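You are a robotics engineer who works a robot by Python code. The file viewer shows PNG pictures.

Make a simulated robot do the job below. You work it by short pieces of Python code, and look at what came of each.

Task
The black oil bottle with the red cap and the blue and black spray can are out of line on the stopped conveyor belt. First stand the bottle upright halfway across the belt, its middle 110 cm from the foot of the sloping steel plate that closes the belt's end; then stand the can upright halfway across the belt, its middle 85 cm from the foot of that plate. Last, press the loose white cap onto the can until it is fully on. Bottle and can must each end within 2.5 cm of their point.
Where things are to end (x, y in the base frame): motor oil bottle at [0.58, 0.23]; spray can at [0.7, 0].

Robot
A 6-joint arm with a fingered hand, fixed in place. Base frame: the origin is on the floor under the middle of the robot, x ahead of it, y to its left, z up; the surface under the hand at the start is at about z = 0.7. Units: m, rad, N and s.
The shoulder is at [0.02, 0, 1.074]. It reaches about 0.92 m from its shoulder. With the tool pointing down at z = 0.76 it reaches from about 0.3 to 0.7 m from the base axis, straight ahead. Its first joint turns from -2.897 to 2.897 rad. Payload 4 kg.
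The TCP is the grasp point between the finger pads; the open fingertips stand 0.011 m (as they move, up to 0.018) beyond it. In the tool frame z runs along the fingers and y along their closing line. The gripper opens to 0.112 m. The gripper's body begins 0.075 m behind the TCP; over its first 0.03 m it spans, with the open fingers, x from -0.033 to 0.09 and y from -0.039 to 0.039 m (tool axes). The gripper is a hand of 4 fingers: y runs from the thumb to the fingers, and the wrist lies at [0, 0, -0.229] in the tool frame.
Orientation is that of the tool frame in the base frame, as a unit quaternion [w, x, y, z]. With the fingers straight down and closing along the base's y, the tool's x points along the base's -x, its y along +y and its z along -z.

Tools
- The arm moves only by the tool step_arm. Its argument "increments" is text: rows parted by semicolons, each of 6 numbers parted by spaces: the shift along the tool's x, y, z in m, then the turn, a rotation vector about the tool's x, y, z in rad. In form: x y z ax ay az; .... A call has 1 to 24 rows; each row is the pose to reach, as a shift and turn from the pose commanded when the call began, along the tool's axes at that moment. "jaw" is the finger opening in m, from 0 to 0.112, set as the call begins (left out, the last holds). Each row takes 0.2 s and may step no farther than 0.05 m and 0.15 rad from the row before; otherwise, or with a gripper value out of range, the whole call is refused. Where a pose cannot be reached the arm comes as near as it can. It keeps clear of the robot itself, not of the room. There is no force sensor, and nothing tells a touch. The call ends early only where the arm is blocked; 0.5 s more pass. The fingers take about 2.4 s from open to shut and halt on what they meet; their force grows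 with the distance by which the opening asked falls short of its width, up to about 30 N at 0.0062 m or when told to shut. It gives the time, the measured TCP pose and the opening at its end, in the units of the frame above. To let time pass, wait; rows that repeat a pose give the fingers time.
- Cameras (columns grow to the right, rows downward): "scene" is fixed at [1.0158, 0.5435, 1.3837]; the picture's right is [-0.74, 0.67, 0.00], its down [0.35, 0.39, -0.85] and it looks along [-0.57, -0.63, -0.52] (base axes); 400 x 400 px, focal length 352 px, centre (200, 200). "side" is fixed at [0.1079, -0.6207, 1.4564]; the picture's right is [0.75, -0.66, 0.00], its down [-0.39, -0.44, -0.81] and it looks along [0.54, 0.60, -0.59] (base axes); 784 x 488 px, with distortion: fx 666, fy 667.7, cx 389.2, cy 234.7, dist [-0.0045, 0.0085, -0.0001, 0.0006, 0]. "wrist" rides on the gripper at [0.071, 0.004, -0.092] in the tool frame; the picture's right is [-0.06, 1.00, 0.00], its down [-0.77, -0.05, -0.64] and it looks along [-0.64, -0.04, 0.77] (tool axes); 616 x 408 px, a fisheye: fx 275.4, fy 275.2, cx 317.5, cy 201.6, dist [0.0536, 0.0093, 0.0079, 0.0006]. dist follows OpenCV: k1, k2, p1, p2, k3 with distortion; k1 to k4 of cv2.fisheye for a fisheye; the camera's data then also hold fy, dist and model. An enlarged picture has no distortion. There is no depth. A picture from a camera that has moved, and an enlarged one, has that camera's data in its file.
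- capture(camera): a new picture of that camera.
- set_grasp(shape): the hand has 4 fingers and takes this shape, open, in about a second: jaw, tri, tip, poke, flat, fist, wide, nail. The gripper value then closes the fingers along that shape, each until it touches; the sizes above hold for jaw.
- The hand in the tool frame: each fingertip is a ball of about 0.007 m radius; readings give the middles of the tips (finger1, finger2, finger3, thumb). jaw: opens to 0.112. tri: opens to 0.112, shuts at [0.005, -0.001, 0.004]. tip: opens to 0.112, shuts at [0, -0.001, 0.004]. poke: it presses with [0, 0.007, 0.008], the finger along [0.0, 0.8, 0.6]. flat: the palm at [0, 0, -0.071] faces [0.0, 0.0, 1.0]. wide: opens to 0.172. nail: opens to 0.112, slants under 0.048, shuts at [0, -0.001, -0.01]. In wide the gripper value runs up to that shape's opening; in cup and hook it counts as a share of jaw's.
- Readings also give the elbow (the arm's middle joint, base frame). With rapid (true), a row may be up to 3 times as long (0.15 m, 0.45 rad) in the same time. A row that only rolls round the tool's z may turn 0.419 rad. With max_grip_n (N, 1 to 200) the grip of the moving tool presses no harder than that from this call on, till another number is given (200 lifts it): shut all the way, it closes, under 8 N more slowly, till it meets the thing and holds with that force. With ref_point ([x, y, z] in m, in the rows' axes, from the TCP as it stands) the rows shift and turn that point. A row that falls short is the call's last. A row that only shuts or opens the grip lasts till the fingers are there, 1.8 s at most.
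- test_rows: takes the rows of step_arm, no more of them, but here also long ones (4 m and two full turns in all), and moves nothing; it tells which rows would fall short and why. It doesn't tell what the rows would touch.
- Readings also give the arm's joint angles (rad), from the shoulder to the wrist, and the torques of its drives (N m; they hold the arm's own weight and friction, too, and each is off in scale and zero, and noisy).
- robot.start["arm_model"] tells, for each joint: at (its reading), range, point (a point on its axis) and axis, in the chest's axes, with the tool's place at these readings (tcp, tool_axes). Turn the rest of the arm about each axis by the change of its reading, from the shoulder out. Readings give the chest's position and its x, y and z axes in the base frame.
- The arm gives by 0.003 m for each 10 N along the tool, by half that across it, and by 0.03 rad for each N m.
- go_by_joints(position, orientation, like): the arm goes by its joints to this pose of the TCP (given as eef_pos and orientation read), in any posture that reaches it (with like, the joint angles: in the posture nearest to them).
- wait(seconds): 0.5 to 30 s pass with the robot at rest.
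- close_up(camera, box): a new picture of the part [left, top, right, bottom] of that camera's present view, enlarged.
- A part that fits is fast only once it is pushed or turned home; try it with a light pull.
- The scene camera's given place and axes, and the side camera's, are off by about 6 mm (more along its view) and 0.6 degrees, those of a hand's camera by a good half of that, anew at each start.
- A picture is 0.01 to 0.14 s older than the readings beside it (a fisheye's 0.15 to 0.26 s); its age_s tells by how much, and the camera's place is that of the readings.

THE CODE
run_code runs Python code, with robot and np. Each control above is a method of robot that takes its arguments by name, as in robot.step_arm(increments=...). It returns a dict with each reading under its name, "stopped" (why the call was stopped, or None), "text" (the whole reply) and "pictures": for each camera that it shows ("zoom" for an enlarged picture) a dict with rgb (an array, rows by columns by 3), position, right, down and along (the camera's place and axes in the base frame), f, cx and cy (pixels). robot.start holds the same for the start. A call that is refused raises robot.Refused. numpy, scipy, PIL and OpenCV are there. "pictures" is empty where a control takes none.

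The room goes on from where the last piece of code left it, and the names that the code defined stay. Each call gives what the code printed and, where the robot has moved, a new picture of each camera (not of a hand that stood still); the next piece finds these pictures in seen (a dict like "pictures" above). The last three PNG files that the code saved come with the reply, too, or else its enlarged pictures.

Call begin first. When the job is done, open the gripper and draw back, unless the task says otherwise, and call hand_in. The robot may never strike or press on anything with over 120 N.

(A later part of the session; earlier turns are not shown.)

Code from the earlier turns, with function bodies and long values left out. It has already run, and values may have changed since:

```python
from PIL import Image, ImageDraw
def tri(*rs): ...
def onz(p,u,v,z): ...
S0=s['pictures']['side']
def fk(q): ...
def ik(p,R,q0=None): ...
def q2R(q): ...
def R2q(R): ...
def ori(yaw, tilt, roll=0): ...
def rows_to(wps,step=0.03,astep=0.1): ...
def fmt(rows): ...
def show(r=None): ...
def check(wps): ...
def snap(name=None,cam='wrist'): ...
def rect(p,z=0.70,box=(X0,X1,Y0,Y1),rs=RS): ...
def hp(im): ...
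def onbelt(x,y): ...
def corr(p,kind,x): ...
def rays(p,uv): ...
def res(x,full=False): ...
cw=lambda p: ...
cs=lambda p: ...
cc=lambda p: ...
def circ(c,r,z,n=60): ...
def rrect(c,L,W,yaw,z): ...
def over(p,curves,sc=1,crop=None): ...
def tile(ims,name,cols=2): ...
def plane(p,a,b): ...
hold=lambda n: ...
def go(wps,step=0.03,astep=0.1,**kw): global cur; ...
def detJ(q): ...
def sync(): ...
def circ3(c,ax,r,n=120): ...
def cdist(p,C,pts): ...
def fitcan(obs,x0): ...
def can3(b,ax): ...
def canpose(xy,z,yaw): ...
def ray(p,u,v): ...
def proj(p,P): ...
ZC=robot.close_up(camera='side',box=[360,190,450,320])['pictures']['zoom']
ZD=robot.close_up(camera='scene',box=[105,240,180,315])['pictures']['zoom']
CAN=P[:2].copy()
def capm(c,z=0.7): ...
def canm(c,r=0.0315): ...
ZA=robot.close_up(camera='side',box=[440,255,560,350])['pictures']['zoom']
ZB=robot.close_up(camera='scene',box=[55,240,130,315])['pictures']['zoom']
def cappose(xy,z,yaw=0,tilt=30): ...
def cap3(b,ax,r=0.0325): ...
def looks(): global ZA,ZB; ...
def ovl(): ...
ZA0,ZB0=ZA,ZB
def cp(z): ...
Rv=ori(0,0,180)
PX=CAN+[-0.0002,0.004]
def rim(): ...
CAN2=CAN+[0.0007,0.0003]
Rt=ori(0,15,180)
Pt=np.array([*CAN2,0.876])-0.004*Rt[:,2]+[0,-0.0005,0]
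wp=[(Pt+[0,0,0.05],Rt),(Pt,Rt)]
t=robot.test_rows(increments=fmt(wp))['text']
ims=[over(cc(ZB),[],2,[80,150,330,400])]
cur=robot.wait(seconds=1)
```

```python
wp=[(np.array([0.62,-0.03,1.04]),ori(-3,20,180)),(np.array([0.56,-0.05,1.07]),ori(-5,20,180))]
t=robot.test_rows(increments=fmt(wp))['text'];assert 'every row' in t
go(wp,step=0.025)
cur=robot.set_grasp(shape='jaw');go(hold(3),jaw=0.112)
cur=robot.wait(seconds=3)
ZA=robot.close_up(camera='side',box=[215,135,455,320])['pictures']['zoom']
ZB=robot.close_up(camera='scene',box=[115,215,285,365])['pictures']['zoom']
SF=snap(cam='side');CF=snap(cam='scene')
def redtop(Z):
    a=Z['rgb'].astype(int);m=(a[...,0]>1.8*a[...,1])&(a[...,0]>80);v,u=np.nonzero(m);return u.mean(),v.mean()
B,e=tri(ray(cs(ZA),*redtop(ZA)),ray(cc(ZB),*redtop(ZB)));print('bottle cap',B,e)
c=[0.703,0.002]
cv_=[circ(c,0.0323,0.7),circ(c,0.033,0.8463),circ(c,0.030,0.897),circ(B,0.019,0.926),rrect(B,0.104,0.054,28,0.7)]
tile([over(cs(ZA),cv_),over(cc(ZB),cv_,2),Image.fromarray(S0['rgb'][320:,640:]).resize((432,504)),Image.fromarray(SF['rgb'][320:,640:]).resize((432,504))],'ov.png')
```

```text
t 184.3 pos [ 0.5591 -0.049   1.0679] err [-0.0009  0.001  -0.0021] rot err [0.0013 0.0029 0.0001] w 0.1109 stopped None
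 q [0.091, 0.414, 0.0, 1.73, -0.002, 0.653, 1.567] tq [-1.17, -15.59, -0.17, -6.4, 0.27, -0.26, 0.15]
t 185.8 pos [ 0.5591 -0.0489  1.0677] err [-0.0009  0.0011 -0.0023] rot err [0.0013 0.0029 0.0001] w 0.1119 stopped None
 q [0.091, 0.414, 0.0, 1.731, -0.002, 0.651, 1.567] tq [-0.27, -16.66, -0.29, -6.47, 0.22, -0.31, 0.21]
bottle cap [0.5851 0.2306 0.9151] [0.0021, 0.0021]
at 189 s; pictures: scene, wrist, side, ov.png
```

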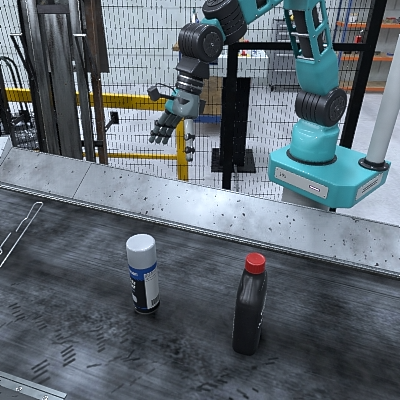

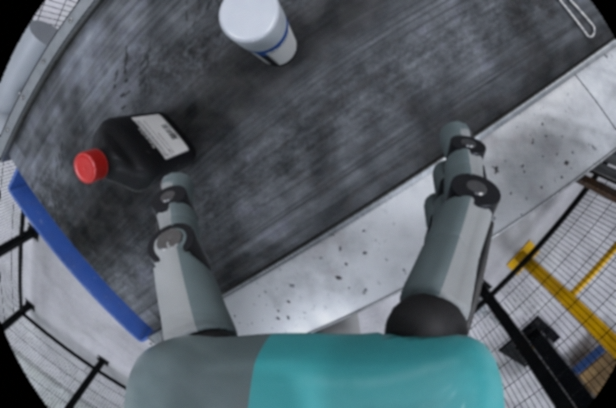

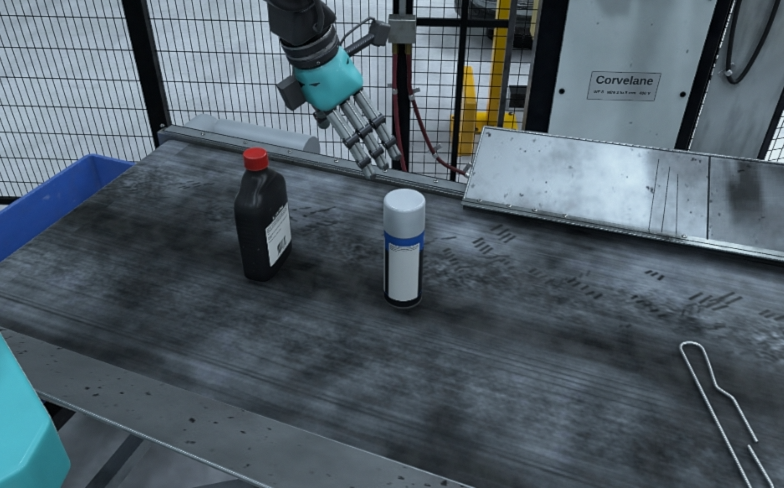

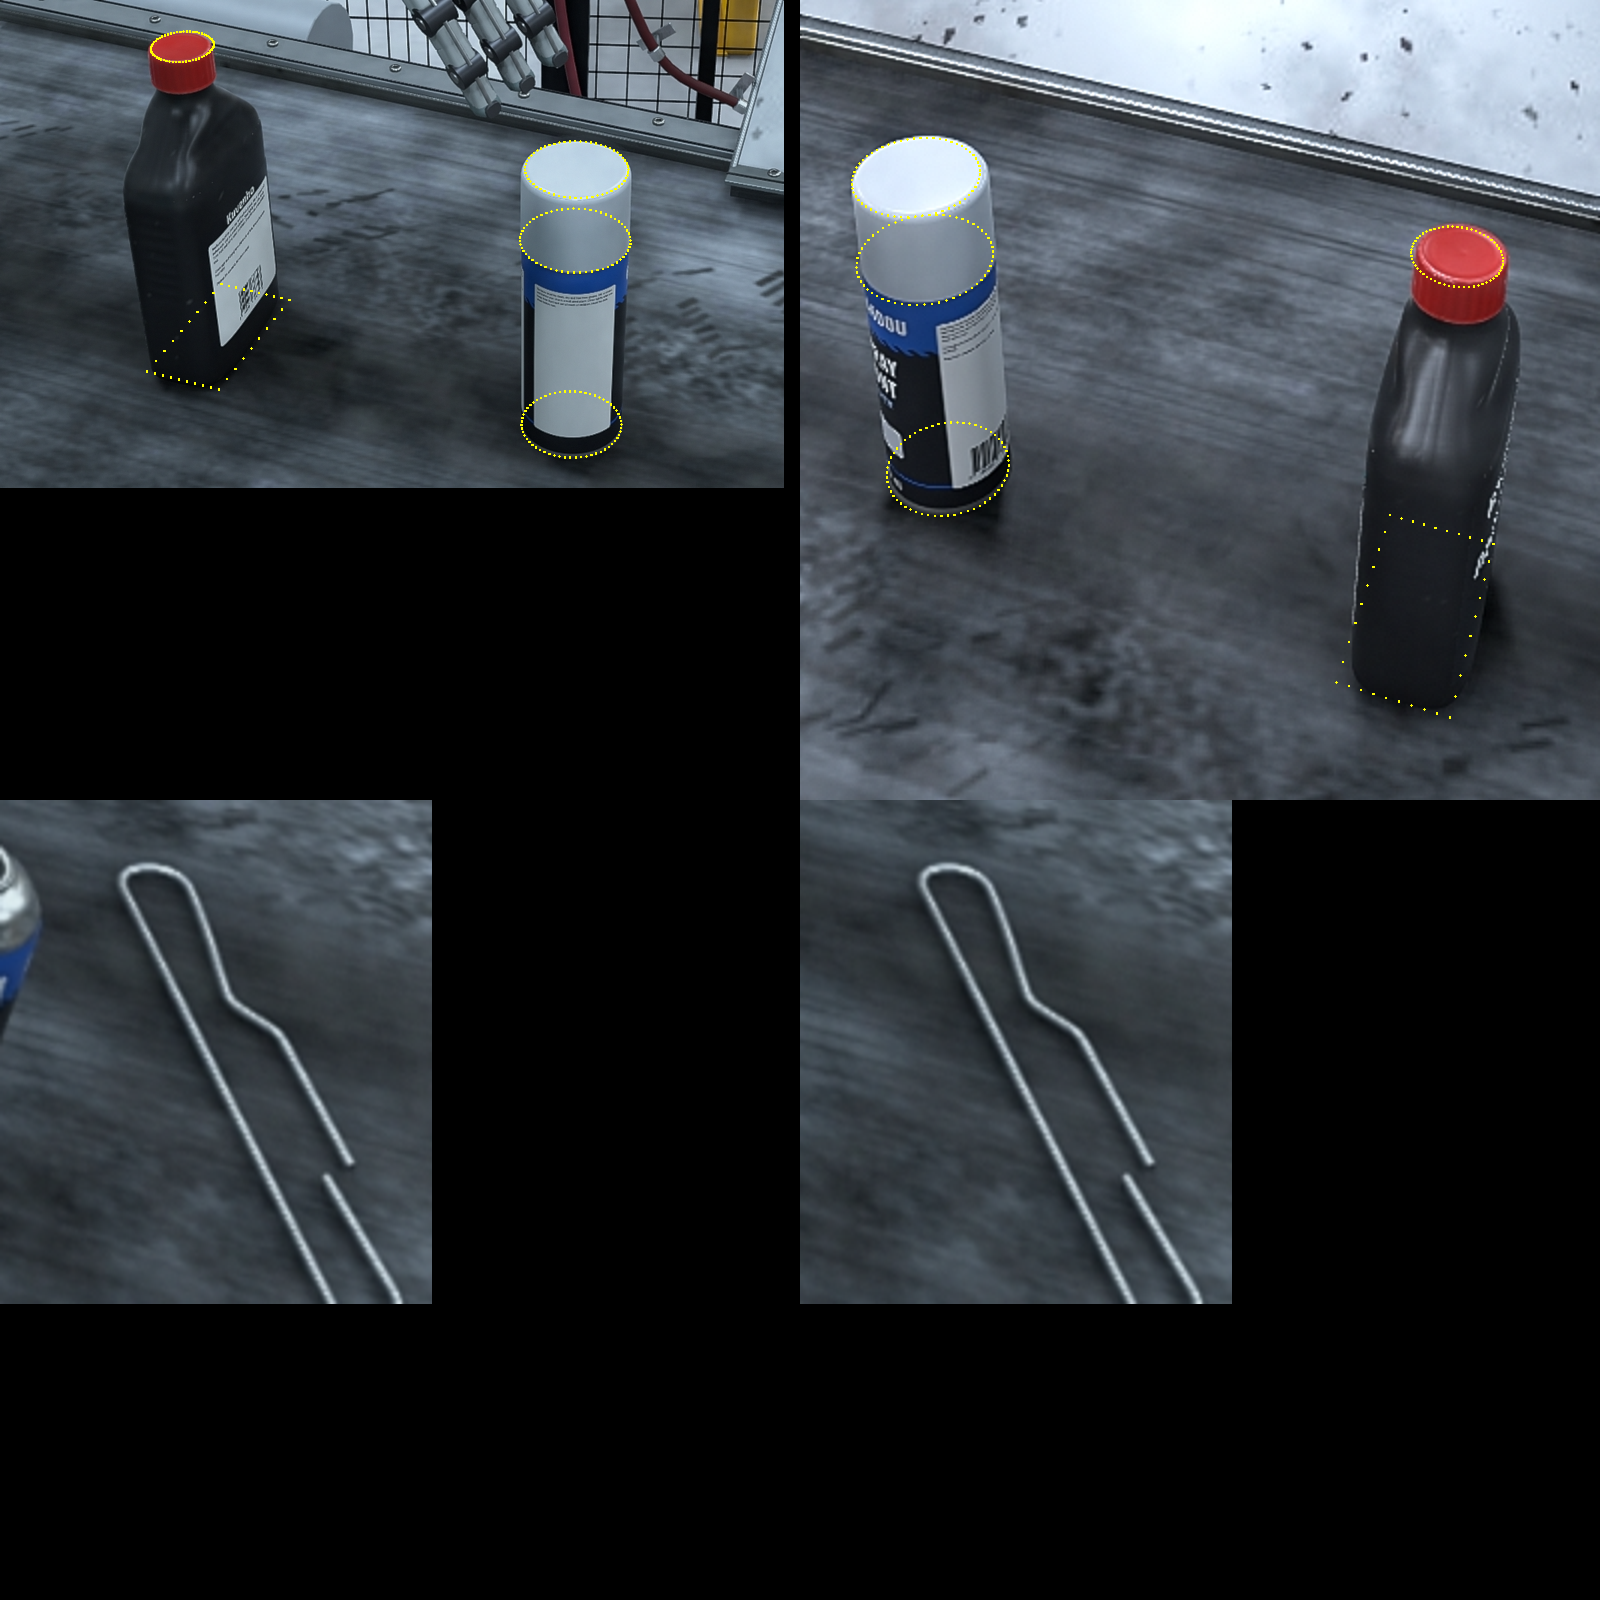

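Request:
hand_in()

```text
Handed in.
```

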